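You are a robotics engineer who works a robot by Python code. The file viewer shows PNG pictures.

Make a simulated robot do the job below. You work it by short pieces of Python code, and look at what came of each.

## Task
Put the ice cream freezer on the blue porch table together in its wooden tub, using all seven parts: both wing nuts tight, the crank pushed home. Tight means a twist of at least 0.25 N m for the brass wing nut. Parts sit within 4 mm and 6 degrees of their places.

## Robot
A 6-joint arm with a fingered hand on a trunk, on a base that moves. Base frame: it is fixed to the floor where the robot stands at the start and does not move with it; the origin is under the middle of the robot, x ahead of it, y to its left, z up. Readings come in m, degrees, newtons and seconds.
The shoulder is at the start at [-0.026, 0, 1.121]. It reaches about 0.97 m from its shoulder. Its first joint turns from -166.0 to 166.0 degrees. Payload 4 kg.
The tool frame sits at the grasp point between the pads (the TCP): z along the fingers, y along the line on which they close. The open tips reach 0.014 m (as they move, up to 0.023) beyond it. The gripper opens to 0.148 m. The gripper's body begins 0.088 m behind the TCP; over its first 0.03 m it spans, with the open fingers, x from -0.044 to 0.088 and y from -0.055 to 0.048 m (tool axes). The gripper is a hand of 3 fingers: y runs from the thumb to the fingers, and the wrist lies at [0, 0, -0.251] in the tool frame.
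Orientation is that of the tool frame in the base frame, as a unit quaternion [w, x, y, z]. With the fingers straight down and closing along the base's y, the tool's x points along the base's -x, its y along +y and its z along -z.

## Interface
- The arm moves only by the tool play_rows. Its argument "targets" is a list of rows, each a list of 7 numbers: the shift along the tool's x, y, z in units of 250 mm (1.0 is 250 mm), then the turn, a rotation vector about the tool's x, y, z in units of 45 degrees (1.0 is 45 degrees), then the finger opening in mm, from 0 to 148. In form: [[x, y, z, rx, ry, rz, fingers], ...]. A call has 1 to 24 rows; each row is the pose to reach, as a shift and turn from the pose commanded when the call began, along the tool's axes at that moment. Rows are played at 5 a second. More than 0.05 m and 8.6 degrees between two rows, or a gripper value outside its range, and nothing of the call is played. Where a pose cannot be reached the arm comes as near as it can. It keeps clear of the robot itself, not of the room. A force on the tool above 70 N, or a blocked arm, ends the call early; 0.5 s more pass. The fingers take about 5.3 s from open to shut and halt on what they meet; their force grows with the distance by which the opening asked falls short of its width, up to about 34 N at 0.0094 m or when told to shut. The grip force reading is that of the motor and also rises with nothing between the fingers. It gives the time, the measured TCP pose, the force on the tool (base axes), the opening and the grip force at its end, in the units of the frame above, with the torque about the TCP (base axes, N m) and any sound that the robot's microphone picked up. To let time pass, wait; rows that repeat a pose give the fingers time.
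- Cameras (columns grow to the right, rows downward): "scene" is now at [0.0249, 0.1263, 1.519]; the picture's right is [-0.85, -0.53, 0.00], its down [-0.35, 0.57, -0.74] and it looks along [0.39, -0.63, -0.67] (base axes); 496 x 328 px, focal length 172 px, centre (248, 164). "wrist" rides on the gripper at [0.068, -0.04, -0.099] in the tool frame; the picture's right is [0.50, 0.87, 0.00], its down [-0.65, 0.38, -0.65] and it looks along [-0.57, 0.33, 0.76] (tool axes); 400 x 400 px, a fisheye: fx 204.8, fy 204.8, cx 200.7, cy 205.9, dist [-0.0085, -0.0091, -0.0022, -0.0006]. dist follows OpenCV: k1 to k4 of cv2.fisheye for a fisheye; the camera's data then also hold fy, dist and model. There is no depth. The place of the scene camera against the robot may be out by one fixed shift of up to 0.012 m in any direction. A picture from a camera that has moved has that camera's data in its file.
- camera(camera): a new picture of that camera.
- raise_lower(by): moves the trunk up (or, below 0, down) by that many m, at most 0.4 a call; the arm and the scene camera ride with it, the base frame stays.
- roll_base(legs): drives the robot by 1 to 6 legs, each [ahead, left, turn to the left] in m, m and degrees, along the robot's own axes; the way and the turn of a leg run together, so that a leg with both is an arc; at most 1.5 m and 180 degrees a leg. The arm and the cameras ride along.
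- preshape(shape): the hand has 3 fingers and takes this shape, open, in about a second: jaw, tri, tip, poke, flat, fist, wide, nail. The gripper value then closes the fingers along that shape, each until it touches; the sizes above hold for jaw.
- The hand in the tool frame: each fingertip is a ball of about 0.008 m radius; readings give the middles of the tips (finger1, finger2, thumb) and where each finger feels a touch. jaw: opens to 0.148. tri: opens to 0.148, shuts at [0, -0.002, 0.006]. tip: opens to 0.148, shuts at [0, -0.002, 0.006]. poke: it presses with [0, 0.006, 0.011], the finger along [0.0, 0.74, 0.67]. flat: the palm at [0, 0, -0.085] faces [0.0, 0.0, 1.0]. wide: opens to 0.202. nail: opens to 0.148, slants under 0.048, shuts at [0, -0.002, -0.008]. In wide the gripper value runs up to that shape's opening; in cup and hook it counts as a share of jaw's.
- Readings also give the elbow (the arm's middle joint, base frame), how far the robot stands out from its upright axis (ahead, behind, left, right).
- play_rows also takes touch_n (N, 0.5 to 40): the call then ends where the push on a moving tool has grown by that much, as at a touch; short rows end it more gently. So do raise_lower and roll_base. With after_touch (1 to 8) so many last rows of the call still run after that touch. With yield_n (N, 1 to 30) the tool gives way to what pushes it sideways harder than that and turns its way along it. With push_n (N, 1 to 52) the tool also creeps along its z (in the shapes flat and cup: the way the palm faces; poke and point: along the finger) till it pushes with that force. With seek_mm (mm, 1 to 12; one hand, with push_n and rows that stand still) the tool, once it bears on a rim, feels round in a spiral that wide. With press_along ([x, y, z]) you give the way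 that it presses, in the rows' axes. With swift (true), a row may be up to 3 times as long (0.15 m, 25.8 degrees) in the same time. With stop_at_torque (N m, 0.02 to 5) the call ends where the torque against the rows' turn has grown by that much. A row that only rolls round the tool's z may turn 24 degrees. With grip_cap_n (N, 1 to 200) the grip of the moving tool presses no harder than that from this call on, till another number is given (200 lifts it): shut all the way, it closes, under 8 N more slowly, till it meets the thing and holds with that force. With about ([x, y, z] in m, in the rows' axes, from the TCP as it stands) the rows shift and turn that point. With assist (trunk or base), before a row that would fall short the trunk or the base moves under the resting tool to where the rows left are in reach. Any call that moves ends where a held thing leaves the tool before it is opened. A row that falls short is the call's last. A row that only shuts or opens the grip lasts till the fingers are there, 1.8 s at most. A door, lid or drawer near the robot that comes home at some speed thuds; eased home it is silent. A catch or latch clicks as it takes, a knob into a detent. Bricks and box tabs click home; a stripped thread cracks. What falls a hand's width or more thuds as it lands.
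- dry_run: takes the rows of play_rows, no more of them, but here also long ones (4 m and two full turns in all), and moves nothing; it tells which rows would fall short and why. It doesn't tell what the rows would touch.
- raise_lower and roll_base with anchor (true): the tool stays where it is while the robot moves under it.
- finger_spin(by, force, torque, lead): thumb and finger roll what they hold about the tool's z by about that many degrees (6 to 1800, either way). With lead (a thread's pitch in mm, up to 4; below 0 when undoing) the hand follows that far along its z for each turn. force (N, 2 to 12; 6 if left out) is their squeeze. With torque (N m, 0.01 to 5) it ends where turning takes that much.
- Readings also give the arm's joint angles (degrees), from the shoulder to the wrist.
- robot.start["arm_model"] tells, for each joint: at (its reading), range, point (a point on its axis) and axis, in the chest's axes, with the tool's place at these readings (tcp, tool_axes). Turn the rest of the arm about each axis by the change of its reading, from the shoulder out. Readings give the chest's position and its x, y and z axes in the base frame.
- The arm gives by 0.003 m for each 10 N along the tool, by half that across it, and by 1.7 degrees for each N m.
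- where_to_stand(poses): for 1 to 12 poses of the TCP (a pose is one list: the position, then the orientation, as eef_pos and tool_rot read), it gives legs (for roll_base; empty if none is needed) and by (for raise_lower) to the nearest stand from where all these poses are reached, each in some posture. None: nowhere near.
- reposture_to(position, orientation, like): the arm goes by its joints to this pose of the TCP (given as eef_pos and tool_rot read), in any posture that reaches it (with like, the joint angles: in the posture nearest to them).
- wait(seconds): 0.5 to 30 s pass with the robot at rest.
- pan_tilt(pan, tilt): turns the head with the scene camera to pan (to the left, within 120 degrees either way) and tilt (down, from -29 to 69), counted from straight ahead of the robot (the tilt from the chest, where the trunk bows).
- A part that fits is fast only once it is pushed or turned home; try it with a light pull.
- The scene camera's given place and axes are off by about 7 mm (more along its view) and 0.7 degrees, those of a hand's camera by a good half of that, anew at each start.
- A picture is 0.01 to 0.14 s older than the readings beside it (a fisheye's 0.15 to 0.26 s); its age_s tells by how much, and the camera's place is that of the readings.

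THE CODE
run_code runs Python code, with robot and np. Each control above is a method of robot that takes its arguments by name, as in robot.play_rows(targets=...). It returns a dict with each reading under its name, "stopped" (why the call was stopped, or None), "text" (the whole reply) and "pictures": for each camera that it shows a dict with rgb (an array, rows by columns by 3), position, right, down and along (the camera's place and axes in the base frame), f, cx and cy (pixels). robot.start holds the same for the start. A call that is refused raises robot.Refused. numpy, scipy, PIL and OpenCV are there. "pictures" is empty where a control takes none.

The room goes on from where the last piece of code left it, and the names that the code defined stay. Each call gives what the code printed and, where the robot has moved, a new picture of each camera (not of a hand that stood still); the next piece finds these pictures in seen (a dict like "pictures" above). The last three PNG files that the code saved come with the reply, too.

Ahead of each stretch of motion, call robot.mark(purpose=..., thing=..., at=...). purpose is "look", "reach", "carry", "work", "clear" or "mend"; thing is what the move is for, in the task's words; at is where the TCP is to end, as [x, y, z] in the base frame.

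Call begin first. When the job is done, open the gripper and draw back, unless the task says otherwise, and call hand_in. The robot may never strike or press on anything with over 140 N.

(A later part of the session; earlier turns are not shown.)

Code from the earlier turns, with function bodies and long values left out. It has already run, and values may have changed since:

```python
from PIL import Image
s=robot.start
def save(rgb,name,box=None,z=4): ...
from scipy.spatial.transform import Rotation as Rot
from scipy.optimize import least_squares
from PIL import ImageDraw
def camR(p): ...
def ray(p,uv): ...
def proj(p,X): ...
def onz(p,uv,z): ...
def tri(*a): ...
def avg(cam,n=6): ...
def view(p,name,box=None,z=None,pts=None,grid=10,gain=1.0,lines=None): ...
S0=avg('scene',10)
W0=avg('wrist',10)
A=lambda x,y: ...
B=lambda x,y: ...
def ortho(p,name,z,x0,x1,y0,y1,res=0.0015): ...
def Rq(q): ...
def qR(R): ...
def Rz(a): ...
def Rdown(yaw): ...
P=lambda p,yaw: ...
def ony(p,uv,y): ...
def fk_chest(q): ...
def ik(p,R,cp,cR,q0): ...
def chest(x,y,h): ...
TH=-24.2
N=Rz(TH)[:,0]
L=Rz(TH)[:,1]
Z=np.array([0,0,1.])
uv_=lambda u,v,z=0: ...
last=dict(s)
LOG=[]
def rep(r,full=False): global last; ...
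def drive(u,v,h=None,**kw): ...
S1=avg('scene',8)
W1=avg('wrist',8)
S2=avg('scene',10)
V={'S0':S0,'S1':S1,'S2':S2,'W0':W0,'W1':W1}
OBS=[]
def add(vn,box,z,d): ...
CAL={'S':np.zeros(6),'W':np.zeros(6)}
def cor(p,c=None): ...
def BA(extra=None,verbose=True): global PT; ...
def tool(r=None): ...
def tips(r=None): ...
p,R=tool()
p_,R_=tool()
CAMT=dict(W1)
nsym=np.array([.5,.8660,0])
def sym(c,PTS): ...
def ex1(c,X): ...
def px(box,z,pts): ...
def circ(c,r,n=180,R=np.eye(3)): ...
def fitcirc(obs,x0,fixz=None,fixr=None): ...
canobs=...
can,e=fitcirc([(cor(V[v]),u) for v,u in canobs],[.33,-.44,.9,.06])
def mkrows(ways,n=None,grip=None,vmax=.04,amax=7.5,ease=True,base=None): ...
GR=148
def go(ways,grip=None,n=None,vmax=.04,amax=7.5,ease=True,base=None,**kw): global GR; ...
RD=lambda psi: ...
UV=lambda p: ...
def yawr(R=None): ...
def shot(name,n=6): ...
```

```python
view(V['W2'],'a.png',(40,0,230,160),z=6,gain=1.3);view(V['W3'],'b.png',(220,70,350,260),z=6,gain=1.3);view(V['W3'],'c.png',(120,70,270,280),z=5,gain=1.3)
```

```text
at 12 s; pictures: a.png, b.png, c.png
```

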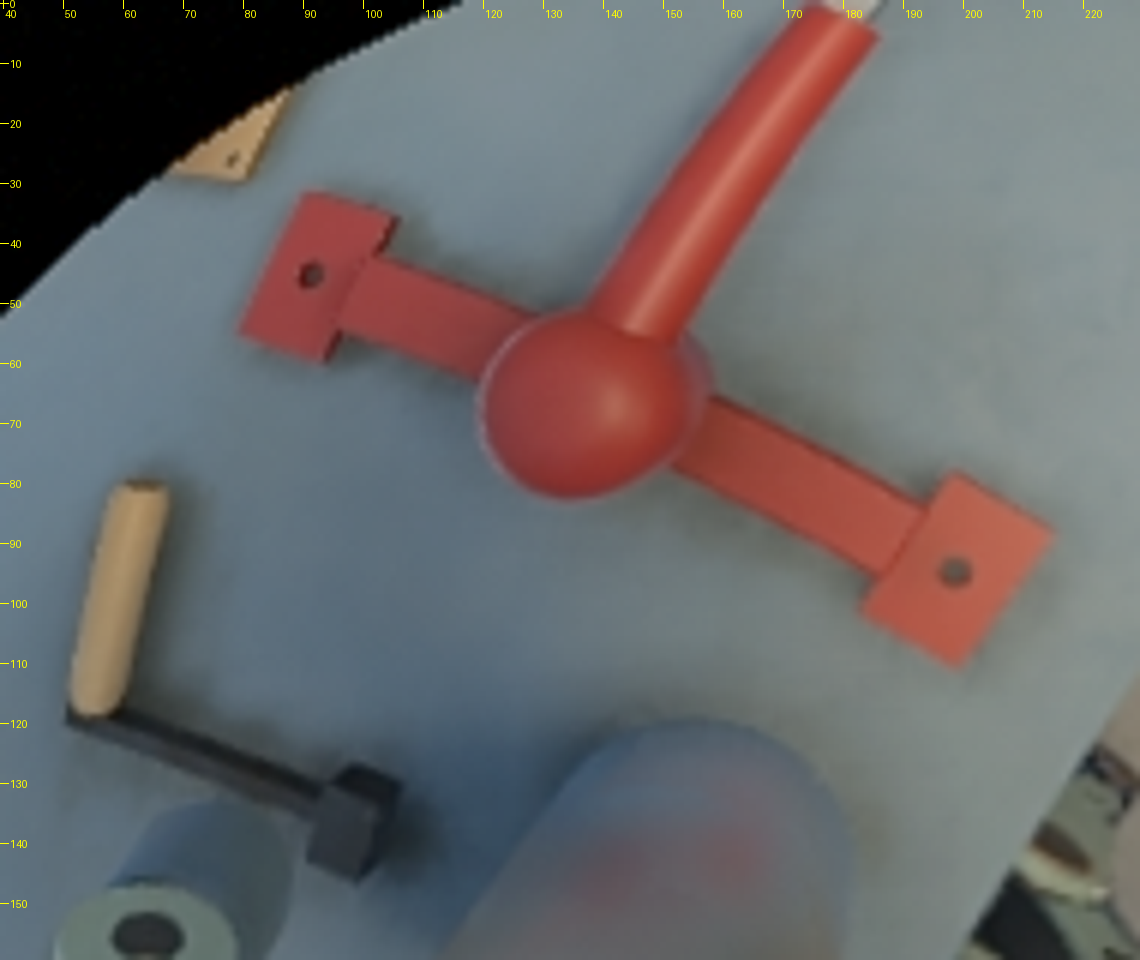

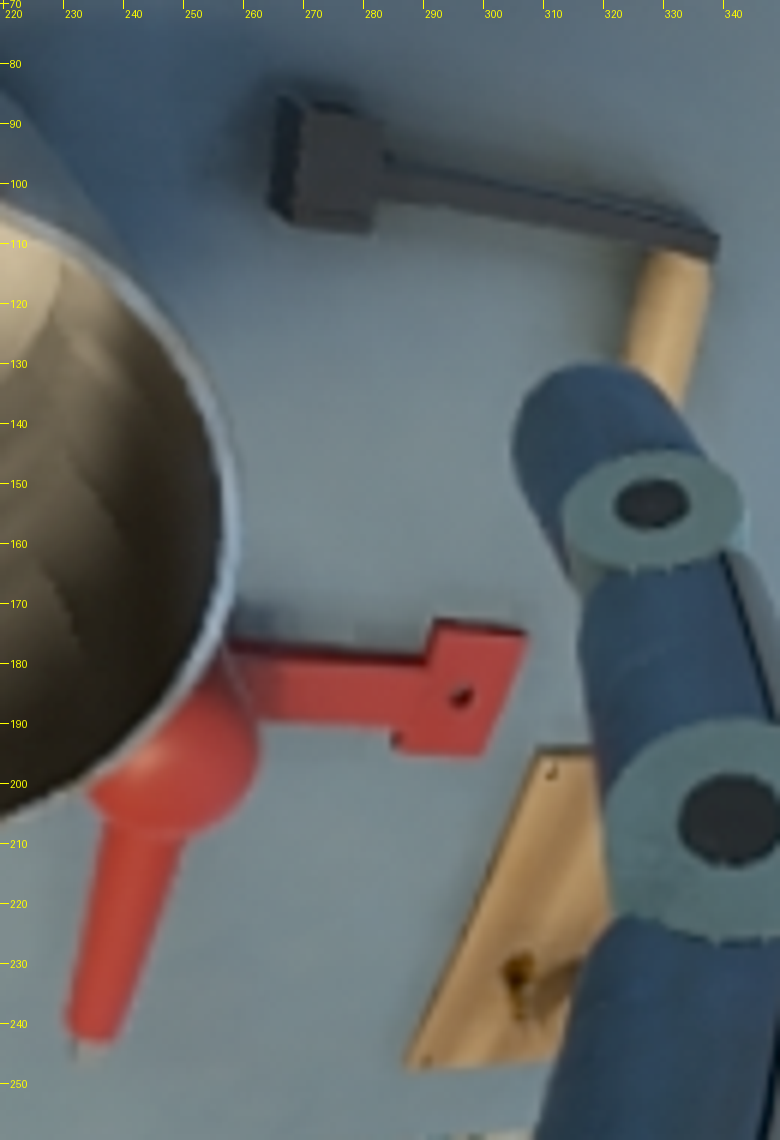

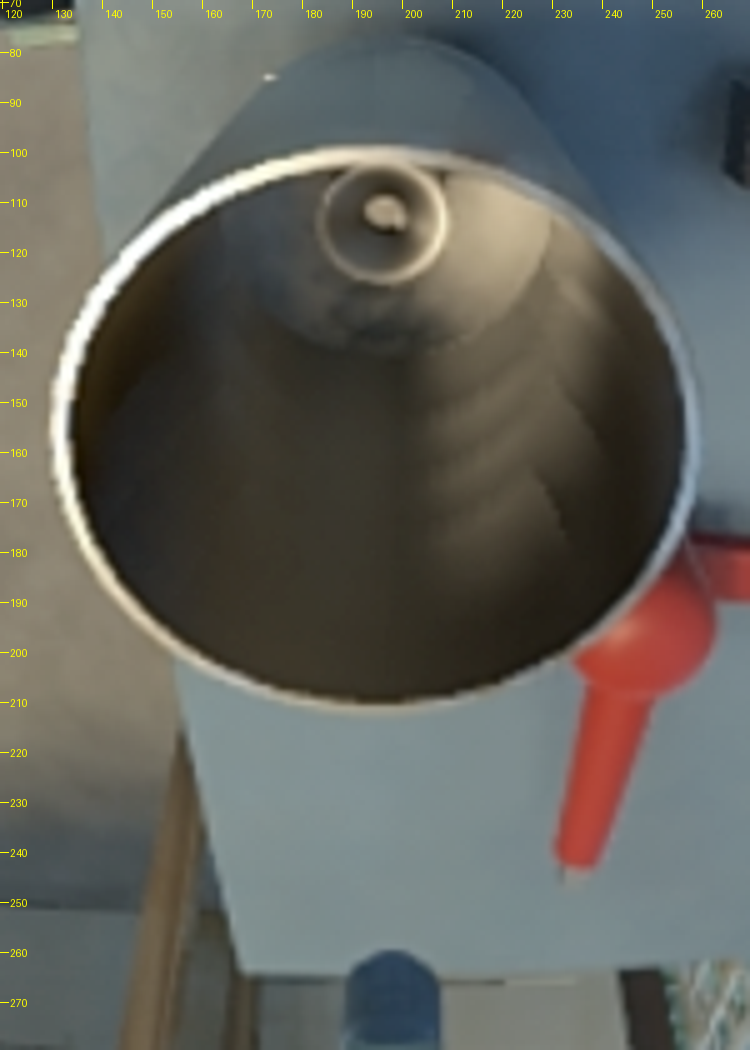

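```python
V['W0']['state']=s;V['W1']['state']=LOG[0]
for v in ['W0','W1','W2','W3']:
    p,R=tool(V[v]['state']); print(v,R.T@(V[v]['position']-p), (R.T@camR(V[v])).ravel())
add('W2',(40,0),6,dict(fhn=(954,572),fhf=(311,275),pR=(1057,534),pL=(959,670),qR=(304,191),qL=(237,333),bdFL=(244,183),scFL=(233,160),pRi=(953,470),pLi=(858,607),qLi=(322,362),qRi=(392,216),hend=(141,487)))
add('W2',(0,0),3,dict(tFL=(369,858)))
add('W3',(220,70),6,dict(fhf=(461,696),qL=(529,634),qR=(483,756),qLi=(435,623),qRi=(389,752),bdFL=(539,752),bdFR=(404,1069),scFL=(551,770)))
add('W3',(120,70),5,dict(tFR=(241,973)))
add('W1',(80,120),7,dict(qR=(438,855),qL=(530,889),pRi=(643,551),pLi=(756,611)))
add('S1',(180,125),9,dict(qR=(366,545),qL=(308,602)))
canobs+=[('W3',px((120,70),5,[(375,154),(60,430),(693,450),(375,709),(160,228),(600,232),(150,627),(600,637),(260,172),(500,175),(85,540),(672,335)])),
('W2',px((0,0),3,[(394,502),(296,580),(440,683),(517,610),(330,517),(345,657),(480,545),(495,660)]))]
CIRC={'can0':dict(obs=canobs,x=can.copy())}
def rays(p,uv):
    uv=np.atleast_2d(uv); x=(uv[:,0]-p['cx'])/p['f']; y=(uv[:,1]-p['cy'])/p['f']
    if p.get('model')=='fisheye':
        td=np.maximum(np.hypot(x,y),1e-9);k=p['dist'];t=td.copy()
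        for _ in range(12): t=td/(1+k[0]*t**2+k[1]*t**4+k[2]*t**6+k[3]*t**8)
        d=np.stack([x/td*np.sin(t),y/td*np.sin(t),np.cos(t)],1)
    else:
        d=np.stack([x,y,1+0*x],1);d/=np.linalg.norm(d,axis=1)[:,None]
    return d@camR(p).T
def circres(p,uv,x):
    uv=np.array(uv);d=rays(p,uv);o=p['position'];X=o+d*((x[2]-o[2])/d[:,2])[:,None]
    e=X-x[:3];e/=np.linalg.norm(e,axis=1)[:,None];Y=x[:3]+x[3]*e
    a=np.atleast_2d(proj(p,Y));t=np.atleast_2d(proj(p,Y+1e-4*np.cross(Z,e)))-a;t/=np.linalg.norm(t,axis=1)[:,None];dd=uv-a
    return t[:,0]*dd[:,1]-t[:,1]*dd[:,0]
DV={}
def BA(extra=None,show=(),sp=.0005,sr=.0012):
    global PT
    from collections import Counter
    cnt=Counter(k for _,k,_ in OBS); names=sorted(k for k in cnt if cnt[k]>1); cn=list(CIRC)
    X0=np.array([tri(*[(cor(V[v]),uv) for v,kk,uv in OBS if kk==k])[0] for k in names])
    byv={v:[(names.index(k),uv) for vv,k,uv in OBS if vv==v and k in names] for v in V}
    byv={v:(np.array([i for i,_ in o]),np.array([uv for _,uv in o])) for v,o in byv.items() if o}
    vs=sorted(set(byv)|{v for c in CIRC.values() for v,_ in c['obs']}); n1=12+X0.size; n2=n1+4*len(cn)
    def f(x):
        c={'S':x[:6],'W':x[6:12]};X=x[12:n1].reshape(-1,3);C=x[n1:n2].reshape(-1,4);D=x[n2:].reshape(-1,6);r=[]
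        cams={v:cor(V[v],c[v[0]]+D[j]) for j,v in enumerate(vs)}
        for v,(i,uv) in byv.items(): r.append((proj(cams[v],X[i])-uv).ravel()/.4)
        for j,k in enumerate(cn):
            for v,uv in CIRC[k]['obs']: r.append(circres(cams[v],uv,C[j])/.4)
        r.append(x[:6]/np.r_[[.008]*3,[.01]*3]);r.append(x[6:12]/np.r_[[.003]*3,[.006]*3]);r.append((D/np.r_[[sp]*3,[sr]*3]).ravel())
        if extra: r.append(extra(c,{**dict(zip(names,X)),**dict(zip(cn,C))}))
        return np.concatenate(r)
    r=least_squares(f,np.r_[CAL['S'],CAL['W'],X0.ravel(),np.ravel([CIRC[k]['x'] for k in cn]),np.ravel([DV.get(v,np.zeros(6)) for v in vs])],loss='soft_l1',f_scale=1.5,x_scale=.01,max_nfev=15)
    x=r.x;CAL['S']=x[:6];CAL['W']=x[6:12];PT=dict(zip(names,x[12:n1].reshape(-1,3)))
    sd=np.sqrt(np.diag(np.linalg.pinv(r.jac.T@r.jac)))
    for j,v in enumerate(vs): DV[v]=x[n2:].reshape(-1,6)[j]
    print('rms',np.sqrt(np.mean(r.fun**2)),CAL,'sd',sd[6:12])
    for j,k in enumerate(cn):
        CIRC[k]['x']=x[n1+4*j:n1+4*j+4]; print(k,CIRC[k]['x'],'uv',UV(CIRC[k]['x'][:3]),sd[n1+4*j:n1+4*j+4])
    for j,k in enumerate(names):
        if k in show: print(k,'uv',UV(PT[k]),sd[12+3*j:15+3*j], [(v,round(float(np.linalg.norm(proj(cv(v),PT[k])-uv)),1)) for v,kk,uv in OBS if kk==k])
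cv=lambda v:cor(V[v],CAL[v[0]]+DV.get(v,0))
BA(ex1,['tFL','tFR','snb','sfb','snt','fhn','fhf','pL','qR','bdFL','n1','n2','dtop','lidh'])
print(DV); print(proj(cor(CAMT),np.array(last['fingertips'])))
```

```text
W0 [ 0.0688 -0.0406 -0.1007] [ 0.5031 -0.653  -0.5659  0.8642  0.3799  0.3299 -0.0004 -0.6551  0.7555]
W1 [ 0.0697 -0.04   -0.0997] [ 0.5002 -0.6559 -0.5653  0.8659  0.3785  0.327  -0.0006 -0.6531  0.7573]
W2 [ 0.0698 -0.0402 -0.1002] [ 0.4998 -0.6557 -0.5658  0.8661  0.3784  0.3266  0.     -0.6533  0.7571]
W3 [ 0.0685 -0.0399 -0.1015] [ 0.4996 -0.6567 -0.5648  0.8663  0.3776  0.3271 -0.0015 -0.6527  0.7574]
rms 0.841836128652927 {'S': array([ 0.0065,  0.0054,  0.0069, -0.0106,  0.0085, -0.0128]), 'W': array([ 0.0013, -0.0036,  0.0003, -0.008 ,  0.0066,  0.0019])} sd [0.0003 0.0022 0.0024 0.0017 0.0013 0.0016]
can0 [ 0.3184 -0.44    0.912   0.0556] uv [ 0.4708 -0.2708  0.912 ] [0.0005 0.0006 0.0033 0.0003]
bdFL uv [ 0.7336 -0.4499  0.7262] [0.0016 0.0016 0.0039] [('S2', 0.4), ('S1', 0.5), ('W1', 0.2), ('S0', 0.6), ('W2', 0.3), ('W3', 0.1)]
dtop uv [ 0.7753 -0.5617  0.976 ] [0.0078 0.0193 0.0128] [('S1', 0.2), ('S0', 0.3)]
fhf uv [ 0.688  -0.4229  0.728 ] [0.0013 0.0012 0.0036] [('S2', 0.3), ('S1', 0.4), ('W1', 0.2), ('W2', 0.2), ('W3', 0.1)]
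fhn uv [ 0.4436 -0.4097  0.728 ] [0.0008 0.0008 0.0036] [('S2', 0.3), ('S1', 0.6), ('W1', 0.1), ('S0', 0.1), ('W0', 0.4), ('W2', 0.2)]
lidh uv [0.5494 0.288  0.7667] [0.0032 0.0021 0.0046] [('S0', 0.4), ('W0', 0.5), ('S2', 0.5)]
n1 uv [ 0.8167 -0.4993  0.7346] [0.0027 0.0027 0.0045] [('S2', 0.3), ('S1', 0.2), ('W1', 0.4), ('S0', 0.2)]
n2 uv [ 0.7674 -0.5726  0.7362] [0.0024 0.0026 0.0043] [('S2', 0.2), ('S1', 0.1), ('W1', 0.2), ('S0', 0.1)]
pL uv [ 0.4252 -0.3813  0.7249] [0.0008 0.0008 0.0037] [('S1', 0.3), ('W1', 0.1), ('S0', 0.1), ('W0', 0.4), ('W2', 0.3)]
qR uv [ 0.7062 -0.4508  0.7281] [0.0015 0.0014 0.0039] [('W2', 0.3), ('W3', 0.3), ('W1', 0.3), ('S1', 0.2)]
sfb uv [0.7628 0.081  0.9461] [0.0049 0.0026 0.006 ] [('S2', 0.2), ('S1', 0.3), ('S0', 0.3)]
snb uv [0.5177 0.079  0.9461] [0.0034 0.0019 0.006 ] [('S2', 1.1), ('S1', 0.9), ('S0', 0.1)]
snt uv [0.5188 0.0781 0.9602] [0.0039 0.0024 0.0079] [('S2', 0.1), ('S0', 0.7)]
tFL uv [0.3679 0.461  0.7199] [0.0021 0.0025 0.0038] [('S0', 0.4), ('W0', 0.6), ('S2', 0.3), ('W2', 0.1)]
tFR uv [ 0.3749 -0.7309  0.7198] [0.001  0.0017 0.0038] [('S1', 0.1), ('W1', 0.1), ('W0', 0.9), ('S2', 0.6), ('W3', 0.4)]
{'S0': array([ 0.0002,  0.0001,  0.0002,  0.0001,  0.0008, -0.0004]), 'S1': array([ 0.    , -0.0003,  0.0001,  0.0006,  0.0001, -0.0002]), 'S2': array([-0.0001,  0.0001, -0.0003, -0.0014, -0.001 ,  0.0002]), 'W0': array([ 0.    ,  0.    , -0.0002,  0.0001, -0.0005,  0.    ]), 'W1': array([-0.0001,  0.0002,  0.    , -0.0007,  0.    , -0.0004]), 'W2': array([-0.0002,  0.0002,  0.0001, -0.0009, -0.0006, -0.0003]), 'W3': array([-0.0002, -0.001 ,  0.    ,  0.0007, -0.0006,  0.0009])}
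[[315.939  145.5332]
 [198.4073 264.945 ]
 [ 79.4455 146.151 ]]
at 12 s; pictures: none, as the robot has not moved
```

```python
ti=np.arccos(.7571); RCT=np.array([[.5,.8660254,0],[-.8660254*np.cos(ti),.5*np.cos(ti),-np.sin(ti)],[-.8660254*np.sin(ti),.5*np.sin(ti),np.cos(ti)]]).T; PCT=np.array([.0693,-.04,-.1])
def toolc(p):
    R=Rot.from_matrix(camR(p)@RCT.T).as_matrix(); return p['position']-R@PCT,R
for v in ['W0','W1','W2','W3']:
    p,R=toolc(V[v]);p2,R2=tool(V[v]['state']);print(v,UV(p),R[:,2],round(yawr(R),2),'|',UV(p2),R2[:,2],round(yawr(R2),2))
def best():
    p,R=toolc(robot.camera(camera='wrist')['pictures']['wrist']);p2,R2=tool()
    return (p+p2)/2,Rot.from_matrix([R,R2]).mean().as_matrix()
CMD=best()
def apply(base,row): return base[0]+base[1]@np.array(row[:3])*.25,base[1]@Rot.from_rotvec(np.radians(np.array(row[3:6])*45)).as_matrix()
def play(rows,**kw):
    global CMD,GR
    r=rep(robot.play_rows(targets=rows,**kw)); GR=rows[-1][6]; b=best()
    if r['stopped'] or any(k in kw for k in('push_n','yield_n')): CMD=b
    else: CMD=apply(CMD,rows[-1])
    print('   uv',UV(b[0]),'yaw %.1f'%yawr(b[1]),'zax',UV(b[1][:,2]),'meas-cmd mm',(UV(b[0]-CMD[0])*1e3).round(1),'F',UV(np.array(r['wrist_force'])).round(1),'stopped:',r['stopped'])
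    return r
def go(ways,grip=None,n=None,vmax=.04,amax=7.5,ease=True,tail=(),**kw):
    rows=mkrows(ways,n,GR if grip is None else grip,vmax,amax,ease,CMD)
    for g in tail: rows.append(rows[-1][:6]+[g])
    assert len(rows)<=24,len(rows)
    return play(rows,**kw)
go([([.3184,-.440,.882],RD(-30))],grip=136,vmax=.025,tail=(100,100,100),grip_cap_n=24)
shot('W4');view(V['W4'],'a.png',z=3,grid=50,gain=1.3)
```

```text
W0 [ 0.1359 -0.4124  1.1032] [ 0.0019  0.0016 -1.    ] 114.29 | [ 0.1354 -0.4125  1.1023] [ 0.  0. -1.] 114.09
W1 [ 0.1553 -0.5199  1.1021] [ 0.0016  0.0001 -1.    ] 89.97 | [ 0.1558 -0.5199  1.1025] [ 0.002  -0.0004 -1.    ] 89.96
W2 [ 0.4394 -0.4013  1.0301] [-0.0049  0.004  -1.    ] 179.79 | [ 0.4391 -0.4008  1.0299] [-0.0049  0.004  -1.    ] 179.8
W3 [ 0.4735 -0.2669  0.9694] [ 0.001  -0.0044 -1.    ] -29.93 | [ 0.4737 -0.2662  0.9679] [-0.0007 -0.0044 -1.    ] -29.91
t: 15.0 | eef_pos: [0.3185, -0.4412, 0.884] | tool_rot: [0.004, 0.952, 0.306, 0.0] | wrist_force: [-1.0, -1.1, -0.4] | mean force: [0.56, -0.71, -0.17] | ft_torque: [-0.02, -0.04, -0.01] | grip_width: 0.1078 | grip_force: 24.1 | fingertips: [[0.0517, 0.0292, 0.0061], [-0.0537, 0.0312, 0.0061], [0.0002, -0.0627, 0.0067]] | touch: [[0.0478, 0.0272, 0.0065], [-0.0491, 0.0288, 0.0064], [-0.0008, -0.0575, 0.0062]] | joint angles: [32.0, 17.8, 0.0, 135.2, 11.9, 20.3, -12.9] | joints allow a turn about the tool's z of: [180.0, -160.0]
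   uv [ 0.4709 -0.2727  0.8843] yaw -30.1 zax [ 0.0052 -0.0062 -1.    ] meas-cmd mm [ 0.1 -1.9  2.3] F [-0.5 -1.4 -0.4] stopped: None
at 15 s; pictures: scene, wrist, a.png
```

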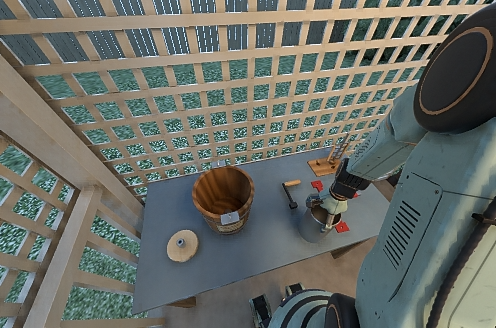

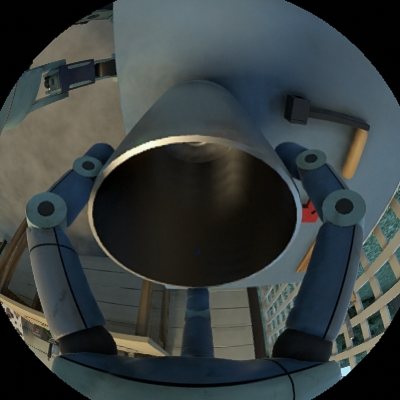

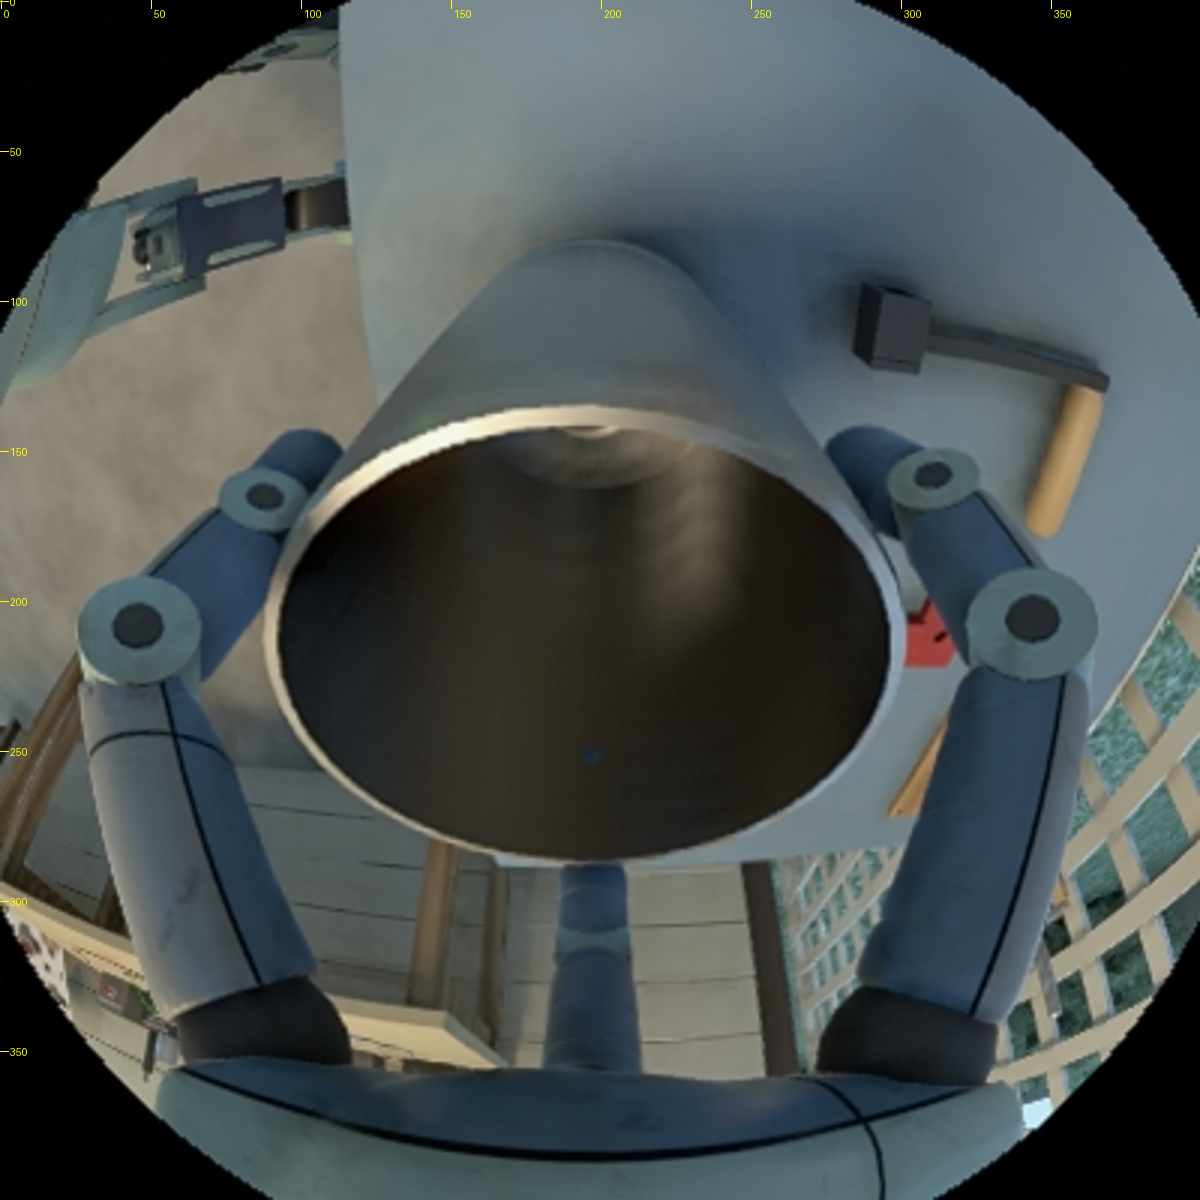

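```python
robot.mark(purpose='carry',thing='can',at=list(uv_(.64,.08,.905)))
CANG=best()
go([(uv_(.472,-.27,.96),RD(-30)),(uv_(.49,-.24,1.07),RD(-30)),(uv_(.53,-.18,1.14),RD(-30)),(uv_(.58,-.11,1.16),RD(-30)),(uv_(.635,-.015,1.16),RD(-30))])
shot('W5');view(cv('W5'),'a.png',z=3,grid=50,gain=1.3,pts=[PT['snb'],PT['sfb']]);view(V['W5'],'b.png',(90,0,310,170),z=5,gain=1.6)
```

```text
t: 18.5 | eef_pos: [0.5713, -0.2746, 1.1623] | tool_rot: [0.001, 0.952, 0.306, 0.0] | wrist_force: [0.2, 1.1, -4.7] | ft_torque: [0.02, 0.0, -0.03] | grip_width: 0.1077 | grip_force: 23.7 | fingertips: [[0.0517, 0.0292, 0.0061], [-0.0556, 0.0312, 0.0065], [0.0002, -0.0627, 0.0067]] | touch: [[0.0487, 0.0273, 0.006], [-0.0513, 0.0291, 0.006], [-0.0015, -0.0575, 0.0062]] | joint angles: [-10.0, 5.1, 0.0, 94.0, -1.6, 73.1, 40.4] | joints allow a turn about the tool's z of: [130.0, -210.0]
   uv [ 0.6331 -0.0178  1.1625] yaw -30.2 zax [ 0.0018 -0.0024 -1.    ] meas-cmd mm [-1.9 -2.8  2.5] F [-0.3  1.1 -4.7] stopped: None
at 18 s; pictures: scene, wrist, a.png, b.png
```

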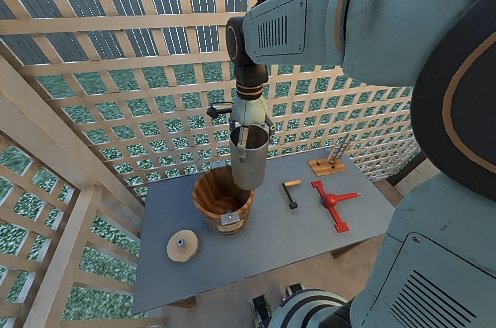

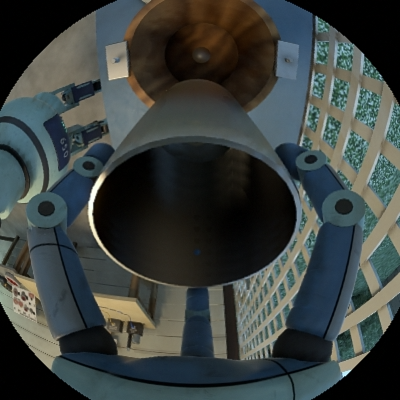

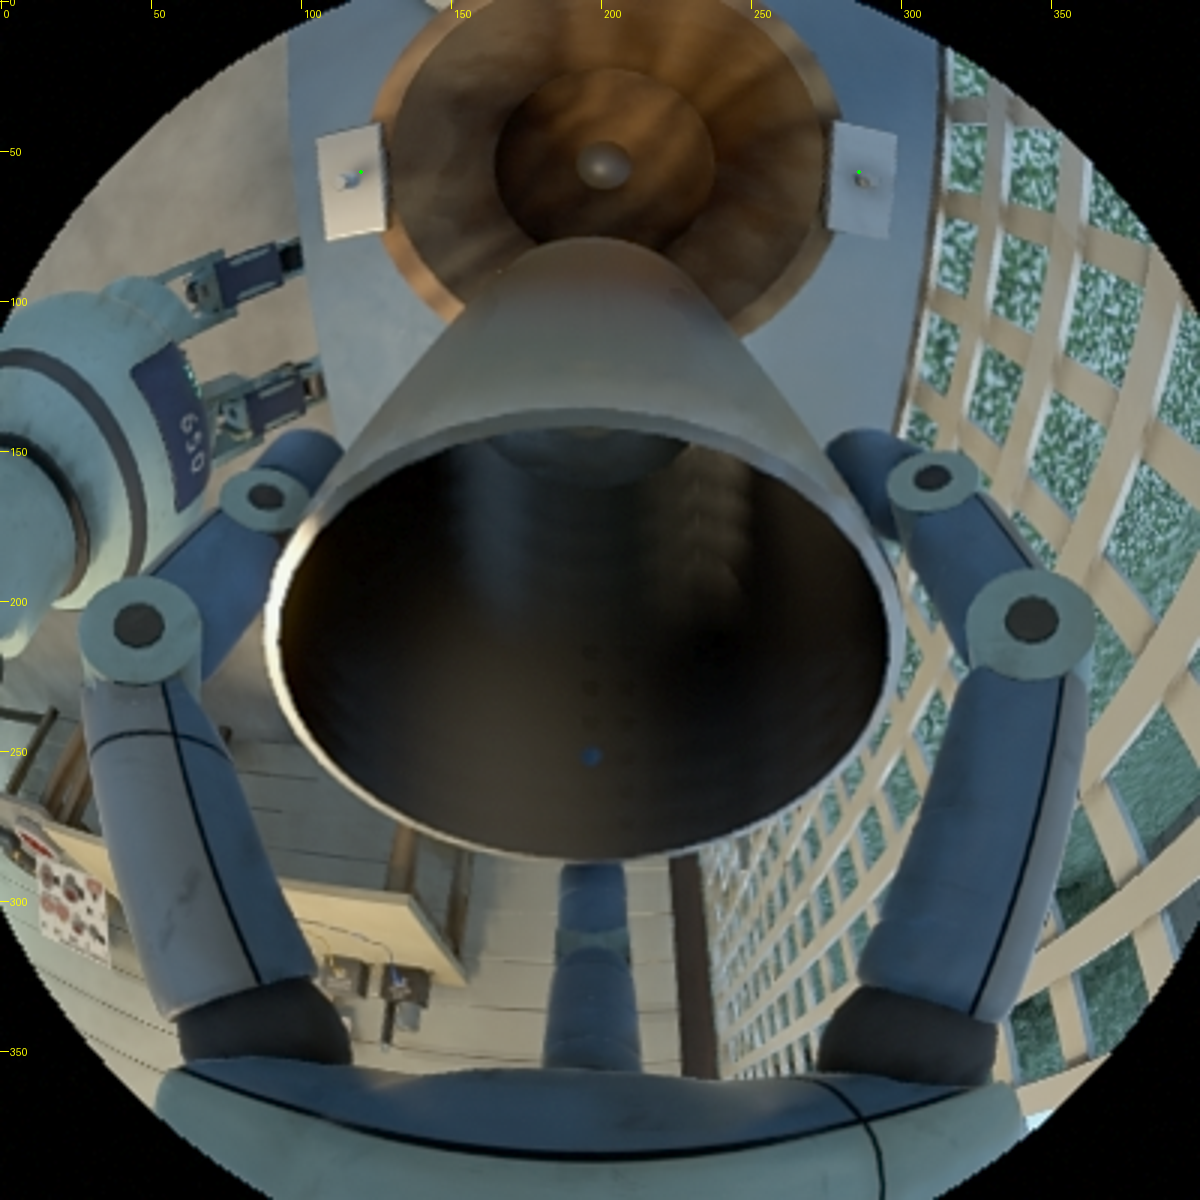

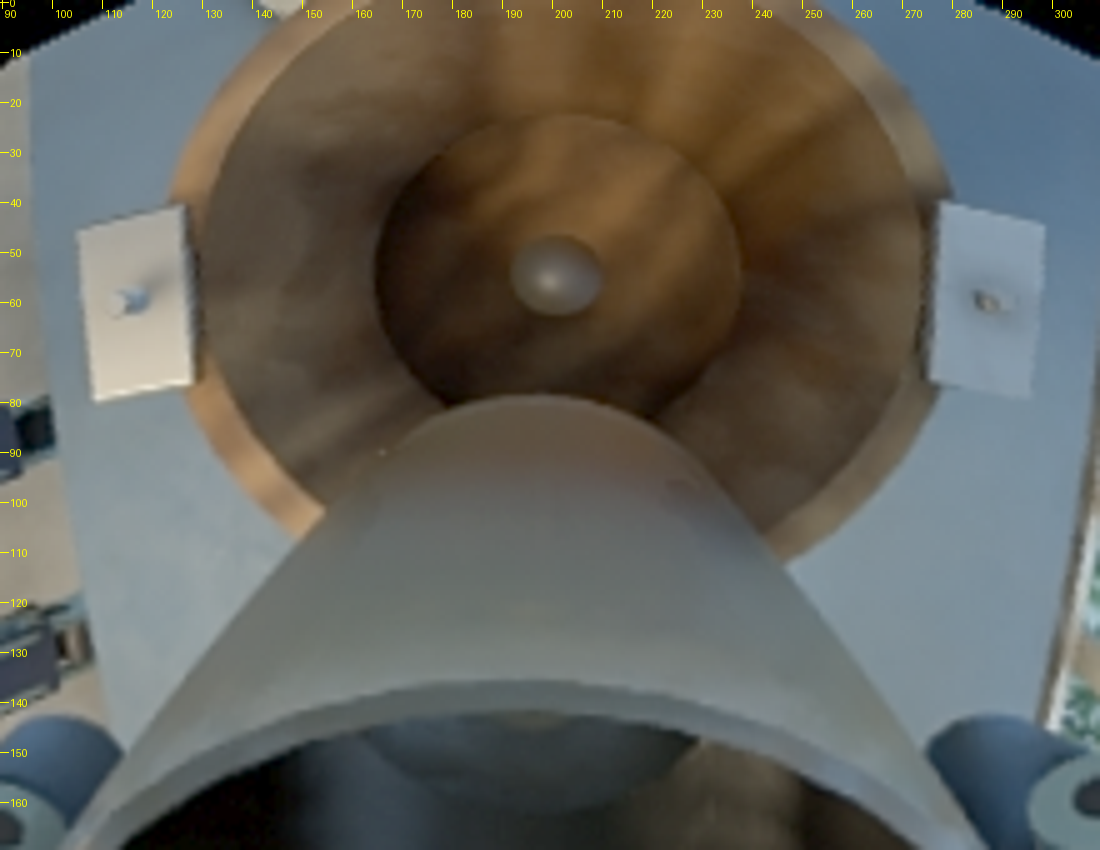

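```python
add('W5',(90,0),5,dict(b4=(77,232),b1=(183,205),b2=(194,383),b3=(93,402),snb=(137,299),snt=(117,303),sfb=(986,299),sft=(1003,302),c1=(940,200),c4=(1046,226),c3=(1031,398),c2=(929,380)))
add('W4',(0,0),3,dict(fhf=(941,636),qR=(949,665),bdFR=(887,816),tFR=(497,865)))
from scipy.ndimage import map_coordinates,gaussian_filter1d
def edgepts(p,P3,half=3,sign=0,minstr=4,chan=None,cent=None):
    """refine the projected curve P3 to the strongest edge along its normal; sign>0: brighter toward the side away from the curve's centre"""
    g=p['rgb'].astype(float); uv=proj(p,P3); t=np.gradient(uv,axis=0); t/=np.linalg.norm(t,axis=1)[:,None]; nn=np.stack([t[:,1],-t[:,0]],1)
    c=uv.mean(0) if cent is None else proj(p,cent)
    if np.mean(np.sum(nn*(uv-c),1))<0: nn=-nn
    ss=np.arange(-half-1,half+1.01,.1); out=[]
    for a,n_ in zip(uv,nn):
        q=a+ss[:,None]*n_; pr=np.stack([map_coordinates(g[...,k],[q[:,1],q[:,0]],order=1) for k in range(3)],1)
        d=gaussian_filter1d(pr,6,axis=0,order=1)*10
        if chan is not None: sc=d@np.array(chan); sc=np.abs(sc) if sign==0 else sc*sign
        else: sc=np.linalg.norm(d,axis=1)/1.7 if sign==0 else d.mean(1)*sign
        i=10+np.argmax(sc[10:-10])
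        if sc[i]>minstr and 10<i<len(ss)-11: out.append(q[i])
    return np.array(out)
def showuv(p,name,uvs,box=None,z=None,**kw):
    f=view(p,name,box,z,**kw); im=Image.open(name);d=ImageDraw.Draw(im); u0,v0=f(0,0);zz=1/(f(1,0)[0]-u0)
    for u,v in uvs: x,y=(u-u0)*zz,(v-v0)*zz; d.ellipse([x-1.5,y-1.5,x+1.5,y+1.5],fill=(255,0,255))
    im.save(name)
inner={}
for v in ['W3','W4']:
    inner[v]=edgepts(cv(v),circ(CIRC['can0']['x'][:3],.0543,40),half=4,sign=1,minstr=8); print(v,fitcirc([(cv(v),inner[v])],CIRC['can0']['x'],fixz=.912))
CIRC['can0i']=dict(obs=list(inner.items()),x=CIRC['can0']['x'].copy())
def ex2(c,X):
    q=cor(CAMT,c['W'])
    tp=(proj(q,[[.071,.041,.006],[-.071,.041,.006],[0,-.082,.006]])-np.array([(317.7,143),(197.6,269),(76.3,145)])).ravel()/1.5
    sp=(proj(q,[-.0472,.0272,.0061])-np.array([197.0,251.5]))/1.0
    zs=np.array([X[k][2] for k in('b1','b2','b3','b4','snb')])
    return np.r_[ex1(c,X),tp,sp,(zs-zs.mean())/.0004]
BA(ex2,['tFL','tFR','snb','sfb','snt','sft','fhn','fhf','b1','b2','b3','b4','lidh'])
print(proj(cor(CAMT),[[.071,.041,.006],[-.071,.041,.006],[0,-.082,.006],[-.0472,.0272,.0061]]))
q=cv('W5')
print('dome',UV(onz(q,px((90,0),5,[(556,275)])[0],.735)))
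fl,e=fitcirc([(q,px((90,0),5,[(375,275),(742,270),(560,113),(430,162),(690,162),(420,380),(695,380)]))],[.62,-.19,.735,.09],fixz=.735);print('floor',UV(fl[:3]),fl[3],e)
ep=edgepts(q,circ(np.r_[fl[:2],.94],.105,90),half=5,sign=1,minstr=3); ep=ep[(ep[:,1]<100)&(ep[:,1]>3)&((ep[:,1]<38)|(ep[:,1]>80))]
rm,e=fitcirc([(q,ep)],[.62,-.19,.94,.1],fixz=.94);print('rim',UV(rm[:3]),rm[3],e)
print('can in tool at grasp',CANG[1].T@(CIRC['can0i']['x'][:3]-CANG[0]))
# can bottom edge in the tool frame
for v in ['W4','W5']:
    qt=cor(CAMT);qt['rgb']=V[v]['rgb'];a=np.radians(np.linspace(-65,5,25));B3=np.stack([.057*np.cos(a)-.001,.057*np.sin(a)-.001,0*a+.167],1)
    e2=edgepts(qt,B3,half=3,minstr=2,cent=[0,0,.167]);print(v,'bottom',fitcirc([(qt,e2)],[0,0,.167,.057],fixz=.167,fixr=.057))
    e3=edgepts(qt,circ([0,0,-.025],.054,40),half=5,sign=1,minstr=8);print('top',fitcirc([(qt,e3)],[0,0,-.025,.054],fixr=CIRC['can0i']['x'][3]))
showuv(V['W5'],'a.png',np.r_[ep,e2,e3],(80,0,320,300),4,gain=1.4)
```

```text
W3 (array([ 0.3184, -0.4402,  0.912 ,  0.054 ]), 0.18)
W4 (array([ 0.3143, -0.4445,  0.912 ,  0.0563]), 1.76)
rms 1.0947456757782645 {'S': array([ 0.0099,  0.0035,  0.0112, -0.013 ,  0.0083, -0.0082]), 'W': array([ 0.0017, -0.0047,  0.0034, -0.0073,  0.0042,  0.0033])} sd [0.0003 0.0007 0.0008 0.0015 0.0013 0.0016]
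can0 [ 0.3172 -0.4413  0.9109  0.0552] uv [ 0.4702 -0.2725  0.9109] [0.0005 0.0004 0.001  0.0002]
can0i [ 0.3171 -0.4416  0.9106  0.0538] uv [ 0.4703 -0.2728  0.9106] [0.0007 0.0008 0.0014 0.0005]
b1 uv [0.5316 0.1037 0.9503] [0.0009 0.001  0.0016] [('S2', 0.2), ('S1', 0.4), ('S0', 0.4), ('W5', 0.1)]
b2 uv [0.5309 0.0458 0.9503] [0.0009 0.001  0.0016] [('S2', 0.6), ('S1', 1.0), ('S0', 0.5), ('W5', 0.1)]
b3 uv [0.4982 0.046  0.9505] [0.0009 0.001  0.0016] [('S2', 0.8), ('S1', 0.7), ('S0', 0.1), ('W5', 0.4)]
b4 uv [0.498  0.1044 0.9503] [0.001  0.0011 0.0016] [('S2', 0.5), ('S1', 0.2), ('S0', 0.5), ('W5', 1.0)]
fhf uv [ 0.6853 -0.4242  0.7289] [0.0011 0.0012 0.0016] [('S2', 0.2), ('S1', 0.3), ('W1', 0.3), ('W2', 0.3), ('W3', 0.3), ('W4', 0.5)]
fhn uv [ 0.4427 -0.4104  0.7288] [0.0008 0.0008 0.0016] [('S2', 0.4), ('S1', 0.6), ('W1', 0.0), ('S0', 0.2), ('W0', 0.2), ('W2', 0.2)]
lidh uv [0.5526 0.2847 0.7648] [0.0031 0.0017 0.0036] [('S0', 0.4), ('W0', 0.8), ('S2', 0.5)]
sfb uv [0.7611 0.0758 0.9501] [0.0013 0.0011 0.0017] [('S2', 0.6), ('S1', 0.1), ('S0', 0.7), ('W5', 0.2)]
sft uv [0.7596 0.0753 0.9668] [0.0014 0.0012 0.0021] [('S2', 0.2), ('S0', 1.0), ('W5', 0.2)]
snb uv [0.5157 0.0754 0.9503] [0.0009 0.001  0.0016] [('S2', 0.8), ('S1', 0.9), ('S0', 0.2), ('W5', 0.3)]
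snt uv [0.5161 0.0749 0.967 ] [0.001 0.001 0.002] [('S2', 0.3), ('S0', 0.3), ('W5', 0.3)]
tFL uv [0.371  0.4579 0.7192] [0.002  0.0019 0.002 ] [('S0', 0.5), ('W0', 0.9), ('S2', 0.3), ('W2', 0.3)]
tFR uv [ 0.3736 -0.7298  0.7197] [0.001  0.0014 0.0019] [('S1', 0.1), ('W1', 0.1), ('W0', 0.8), ('S2', 0.4), ('W3', 0.4), ('W4', 0.1)]
[[317.5874 145.1648]
 [197.9689 267.8737]
 [ 76.6138 146.6011]
 [197.574  250.3775]]
dome [0.6379 0.075  0.735 ]
floor [0.6393 0.0766 0.735 ] 0.08605887625602457 0.21
rim [0.6386 0.0753 0.94  ] 0.10617863772541303 0.09
can in tool at grasp [-0.0005 -0.0003 -0.0263]
W4 bottom (array([-0.0016, -0.0021,  0.167 ,  0.057 ]), 0.57)
top (array([-0.0012, -0.0009, -0.0271,  0.0538]), 0.25)
W5 bottom (array([-0.001 , -0.0019,  0.167 ,  0.057 ]), 0.14)
top (array([-0.001 , -0.0011, -0.0268,  0.0538]), 1.59)
at 18 s; pictures: a.png
```

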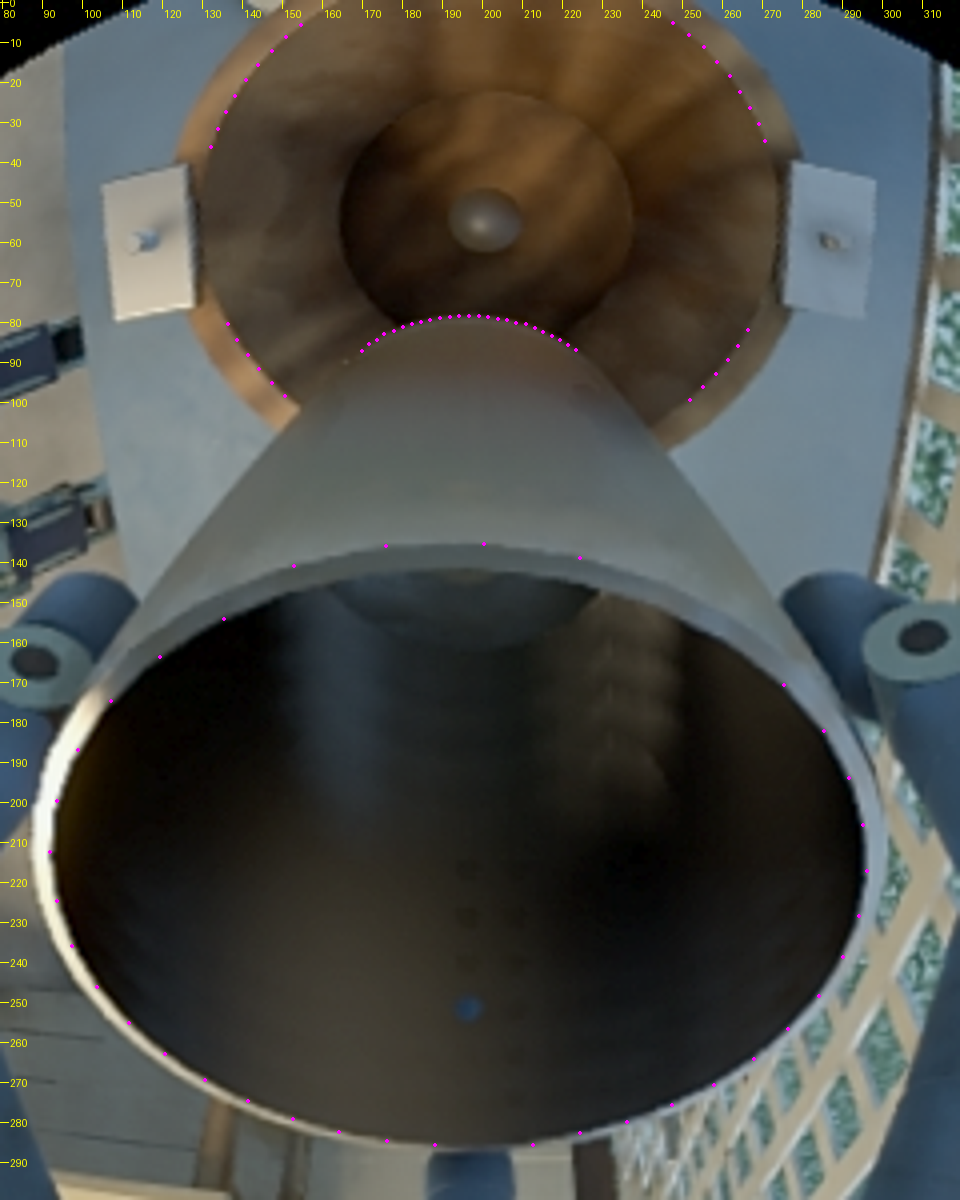

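```python
CIRC.pop('can0i')
TUB=uv_(.6385,.0754)
def sync():
    global CMD
    CMD=best()
sync()
t=TUB-RD(-30)@np.array([-.001,-.0017,0])
go([(t+Z*1.145,RD(-30)),(t+Z*.94,RD(-30))],vmax=.035)
print(UV(t));shot('W6');view(cv('W6'),'a.png',z=3,grid=50,gain=1.3,pts=[PT[k] for k in('snb','sfb','snt','sft','b1','b2','b3','b4')])
```

```text
t: 21.1 | eef_pos: [0.6169, -0.1913, 0.939] | tool_rot: [0.001, 0.951, 0.31, 0.003] | wrist_force: [0.2, -0.2, -5.3] | ft_torque: [0.02, -0.01, 0.0] | grip_width: 0.1078 | grip_force: 23.8 | fingertips: [[0.0516, 0.0301, 0.0058], [-0.0531, 0.0314, 0.0061], [0.0002, -0.0627, 0.0067]] | touch: [[0.0476, 0.0274, 0.0066], [-0.0499, 0.0282, 0.0058], [-0.0009, -0.0579, 0.006]] | joint angles: [-20.3, 24.5, 0.0, 105.4, -3.8, 42.4, 52.5] | joints allow a turn about the tool's z of: [120.0, -220.0]
   uv [0.6415 0.0773 0.9397] yaw -29.6 zax [ 0.0052  0.0033 -1.    ] meas-cmd mm [ 1.   1.9 -0.3] F [ 0.3 -0.1 -5.3] stopped: None
[0.6405 0.0754 0.    ]
at 21 s; pictures: scene, wrist, a.png
```

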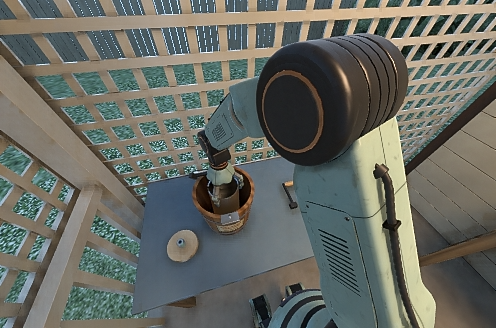

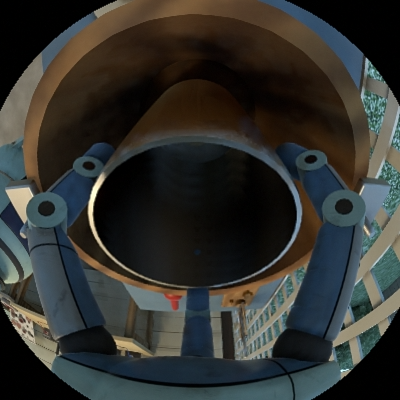

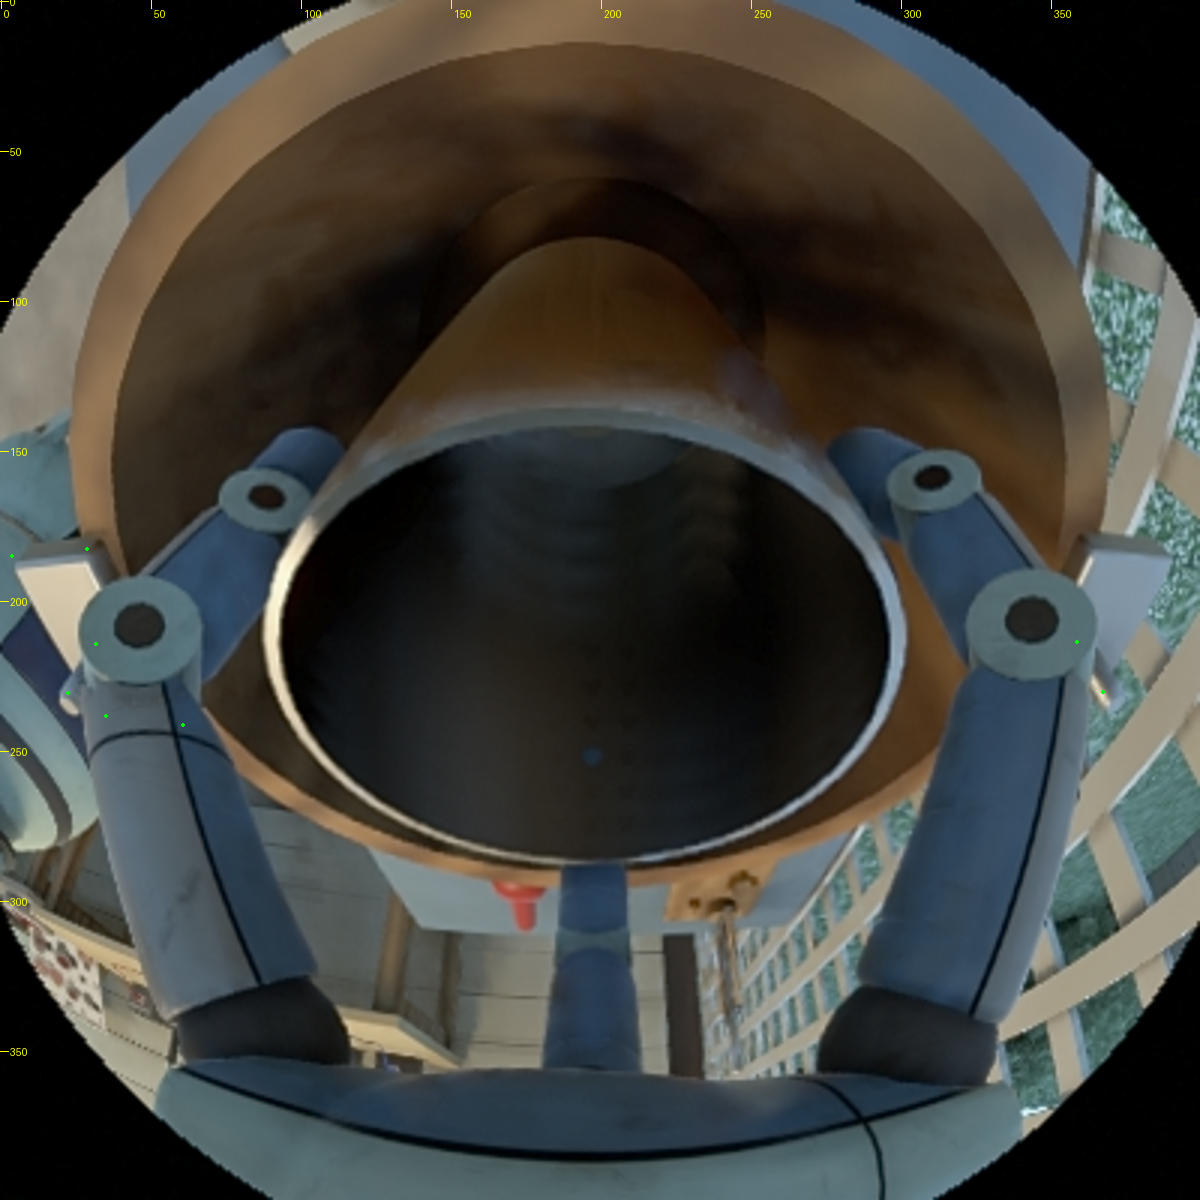

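```python
add('W6',(0,0),3,dict(b4=(15,563),b1=(88,565),c1=(1097,555),c4=(1168,555),snt=(69,703),sft=(1113,701)))
q=cv('W6')
r6=px((0,0),3,[(590,42),(430,63),(280,137),(170,270),(113,450),(760,68),(910,155),(1020,290),(1067,460),(300,805),(450,858),(750,850),(880,790)])
x,e=fitcirc([(q,r6),(cv('W5'),ep)],[.62,-.19,.94,.1]);print(UV(x[:3]),x[3],e)
e6=edgepts(q,circ(x[:3],x[3],70),half=2,sign=1,minstr=2);e6=e6[(e6[:,1]<170)|((e6[:,1]>255)&(abs(e6[:,0]-198)>20))]
CIRC['tubrim']=dict(obs=[('W5',ep[::2]),('W6',e6[::2])],x=x)
BA(ex2,['tFR','snb','sfb','snt','sft','fhn','fhf','b1','b4','c1','c4','lidh']);print(DV['W5'],DV['W6'])
q=cv('W6')
f6=px((0,0),3,[(592,178),(500,196),(440,260),(420,330),(690,202),(745,265),(765,335)])
x,e=fitcirc([(q,f6),(cv('W5'),px((90,0),5,[(375,275),(742,270),(560,113),(430,162),(690,162),(420,380),(695,380)]))],[.62,-.19,.735,.086]);print('floor',UV(x[:3]),x[3],e)
def toolv(v):
    q=cv(v);c=cor(CAMT);R=camR(q)@camR(c).T;return q['position']-R@c['position'],R
CAMT['position']=PCT;CAMT['right'],CAMT['down'],CAMT['along']=RCT.T
p,R=toolv('W6');print(UV(p),'bottom',UV(p+R@np.array([-.001,-.0019,.165])),'top',UV(p+R@np.array([-.001,-.001,-.027])))
```

```text
[0.6389 0.0752 0.948 ] 0.10358814757816917 0.81
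rms 0.8046810216010858 {'S': array([ 0.0086,  0.0015,  0.0116, -0.0146,  0.0098, -0.0071]), 'W': array([ 0.0018, -0.0052,  0.0034, -0.0084,  0.0033,  0.0041])} sd [0.0003 0.0006 0.0008 0.0014 0.0012 0.0016]
can0 [ 0.3178 -0.4417  0.9106  0.0553] uv [ 0.4709 -0.2726  0.9106] [0.0004 0.0004 0.001  0.0002]
tubrim [ 0.6136 -0.1936  0.9458  0.1042] uv [0.639  0.0749 0.9458] [0.0006 0.0008 0.0012 0.0004]
b1 uv [0.5324 0.1027 0.9523] [0.0008 0.0008 0.0011] [('S2', 0.5), ('S1', 0.4), ('S0', 0.5), ('W5', 0.5), ('W6', 0.6)]
b4 uv [0.4995 0.1042 0.9515] [0.0009 0.0008 0.0011] [('S2', 0.5), ('S1', 0.2), ('S0', 0.5), ('W5', 1.1), ('W6', 0.4)]
c1 uv [0.7446 0.1052 0.9537] [0.0009 0.001  0.0013] [('W5', 0.3), ('W6', 0.1)]
c4 uv [0.78   0.1043 0.9491] [0.0011 0.0011 0.0013] [('W5', 0.4), ('W6', 0.2)]
fhf uv [ 0.6854 -0.4248  0.7288] [0.001  0.0012 0.0016] [('S2', 0.2), ('S1', 0.3), ('W1', 0.3), ('W2', 0.4), ('W3', 0.3), ('W4', 0.5)]
fhn uv [ 0.443  -0.4106  0.7286] [0.0007 0.0008 0.0016] [('S2', 0.4), ('S1', 0.6), ('W1', 0.1), ('S0', 0.2), ('W0', 0.2), ('W2', 0.2)]
lidh uv [0.554  0.2845 0.7654] [0.0031 0.0016 0.0036] [('S0', 0.5), ('W0', 0.8), ('S2', 0.5)]
sfb uv [0.761  0.0754 0.9516] [0.001  0.001  0.0013] [('S2', 0.6), ('S1', 0.3), ('S0', 0.7), ('W5', 0.2)]
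sft uv [0.7599 0.0755 0.9686] [0.0009 0.001  0.0011] [('S2', 0.3), ('S0', 1.1), ('W5', 0.3), ('W6', 0.3)]
snb uv [0.5168 0.0753 0.9518] [0.0009 0.0009 0.0012] [('S2', 0.8), ('S1', 0.9), ('S0', 0.3), ('W5', 0.3)]
snt uv [0.5171 0.075  0.9686] [0.0008 0.0008 0.0011] [('S2', 0.3), ('S0', 0.3), ('W5', 0.1), ('W6', 0.1)]
tFR uv [ 0.3729 -0.7294  0.7206] [0.001  0.0014 0.0018] [('S1', 0.1), ('W1', 0.0), ('W0', 0.9), ('S2', 0.5), ('W3', 0.5), ('W4', 0.2)]
[ 0.0001 -0.0002 -0.0003  0.0007  0.0001  0.0003] [-0.001  -0.0006  0.0003  0.0002 -0.0011  0.0002]
floor [0.6392 0.0761 0.7382] 0.0853677584224925 0.51
[0.6408 0.0765 0.9397] bottom [0.6392 0.0772 0.7747] top [0.6393 0.076  0.9667]
at 21 s; pictures: none, as the robot has not moved
```

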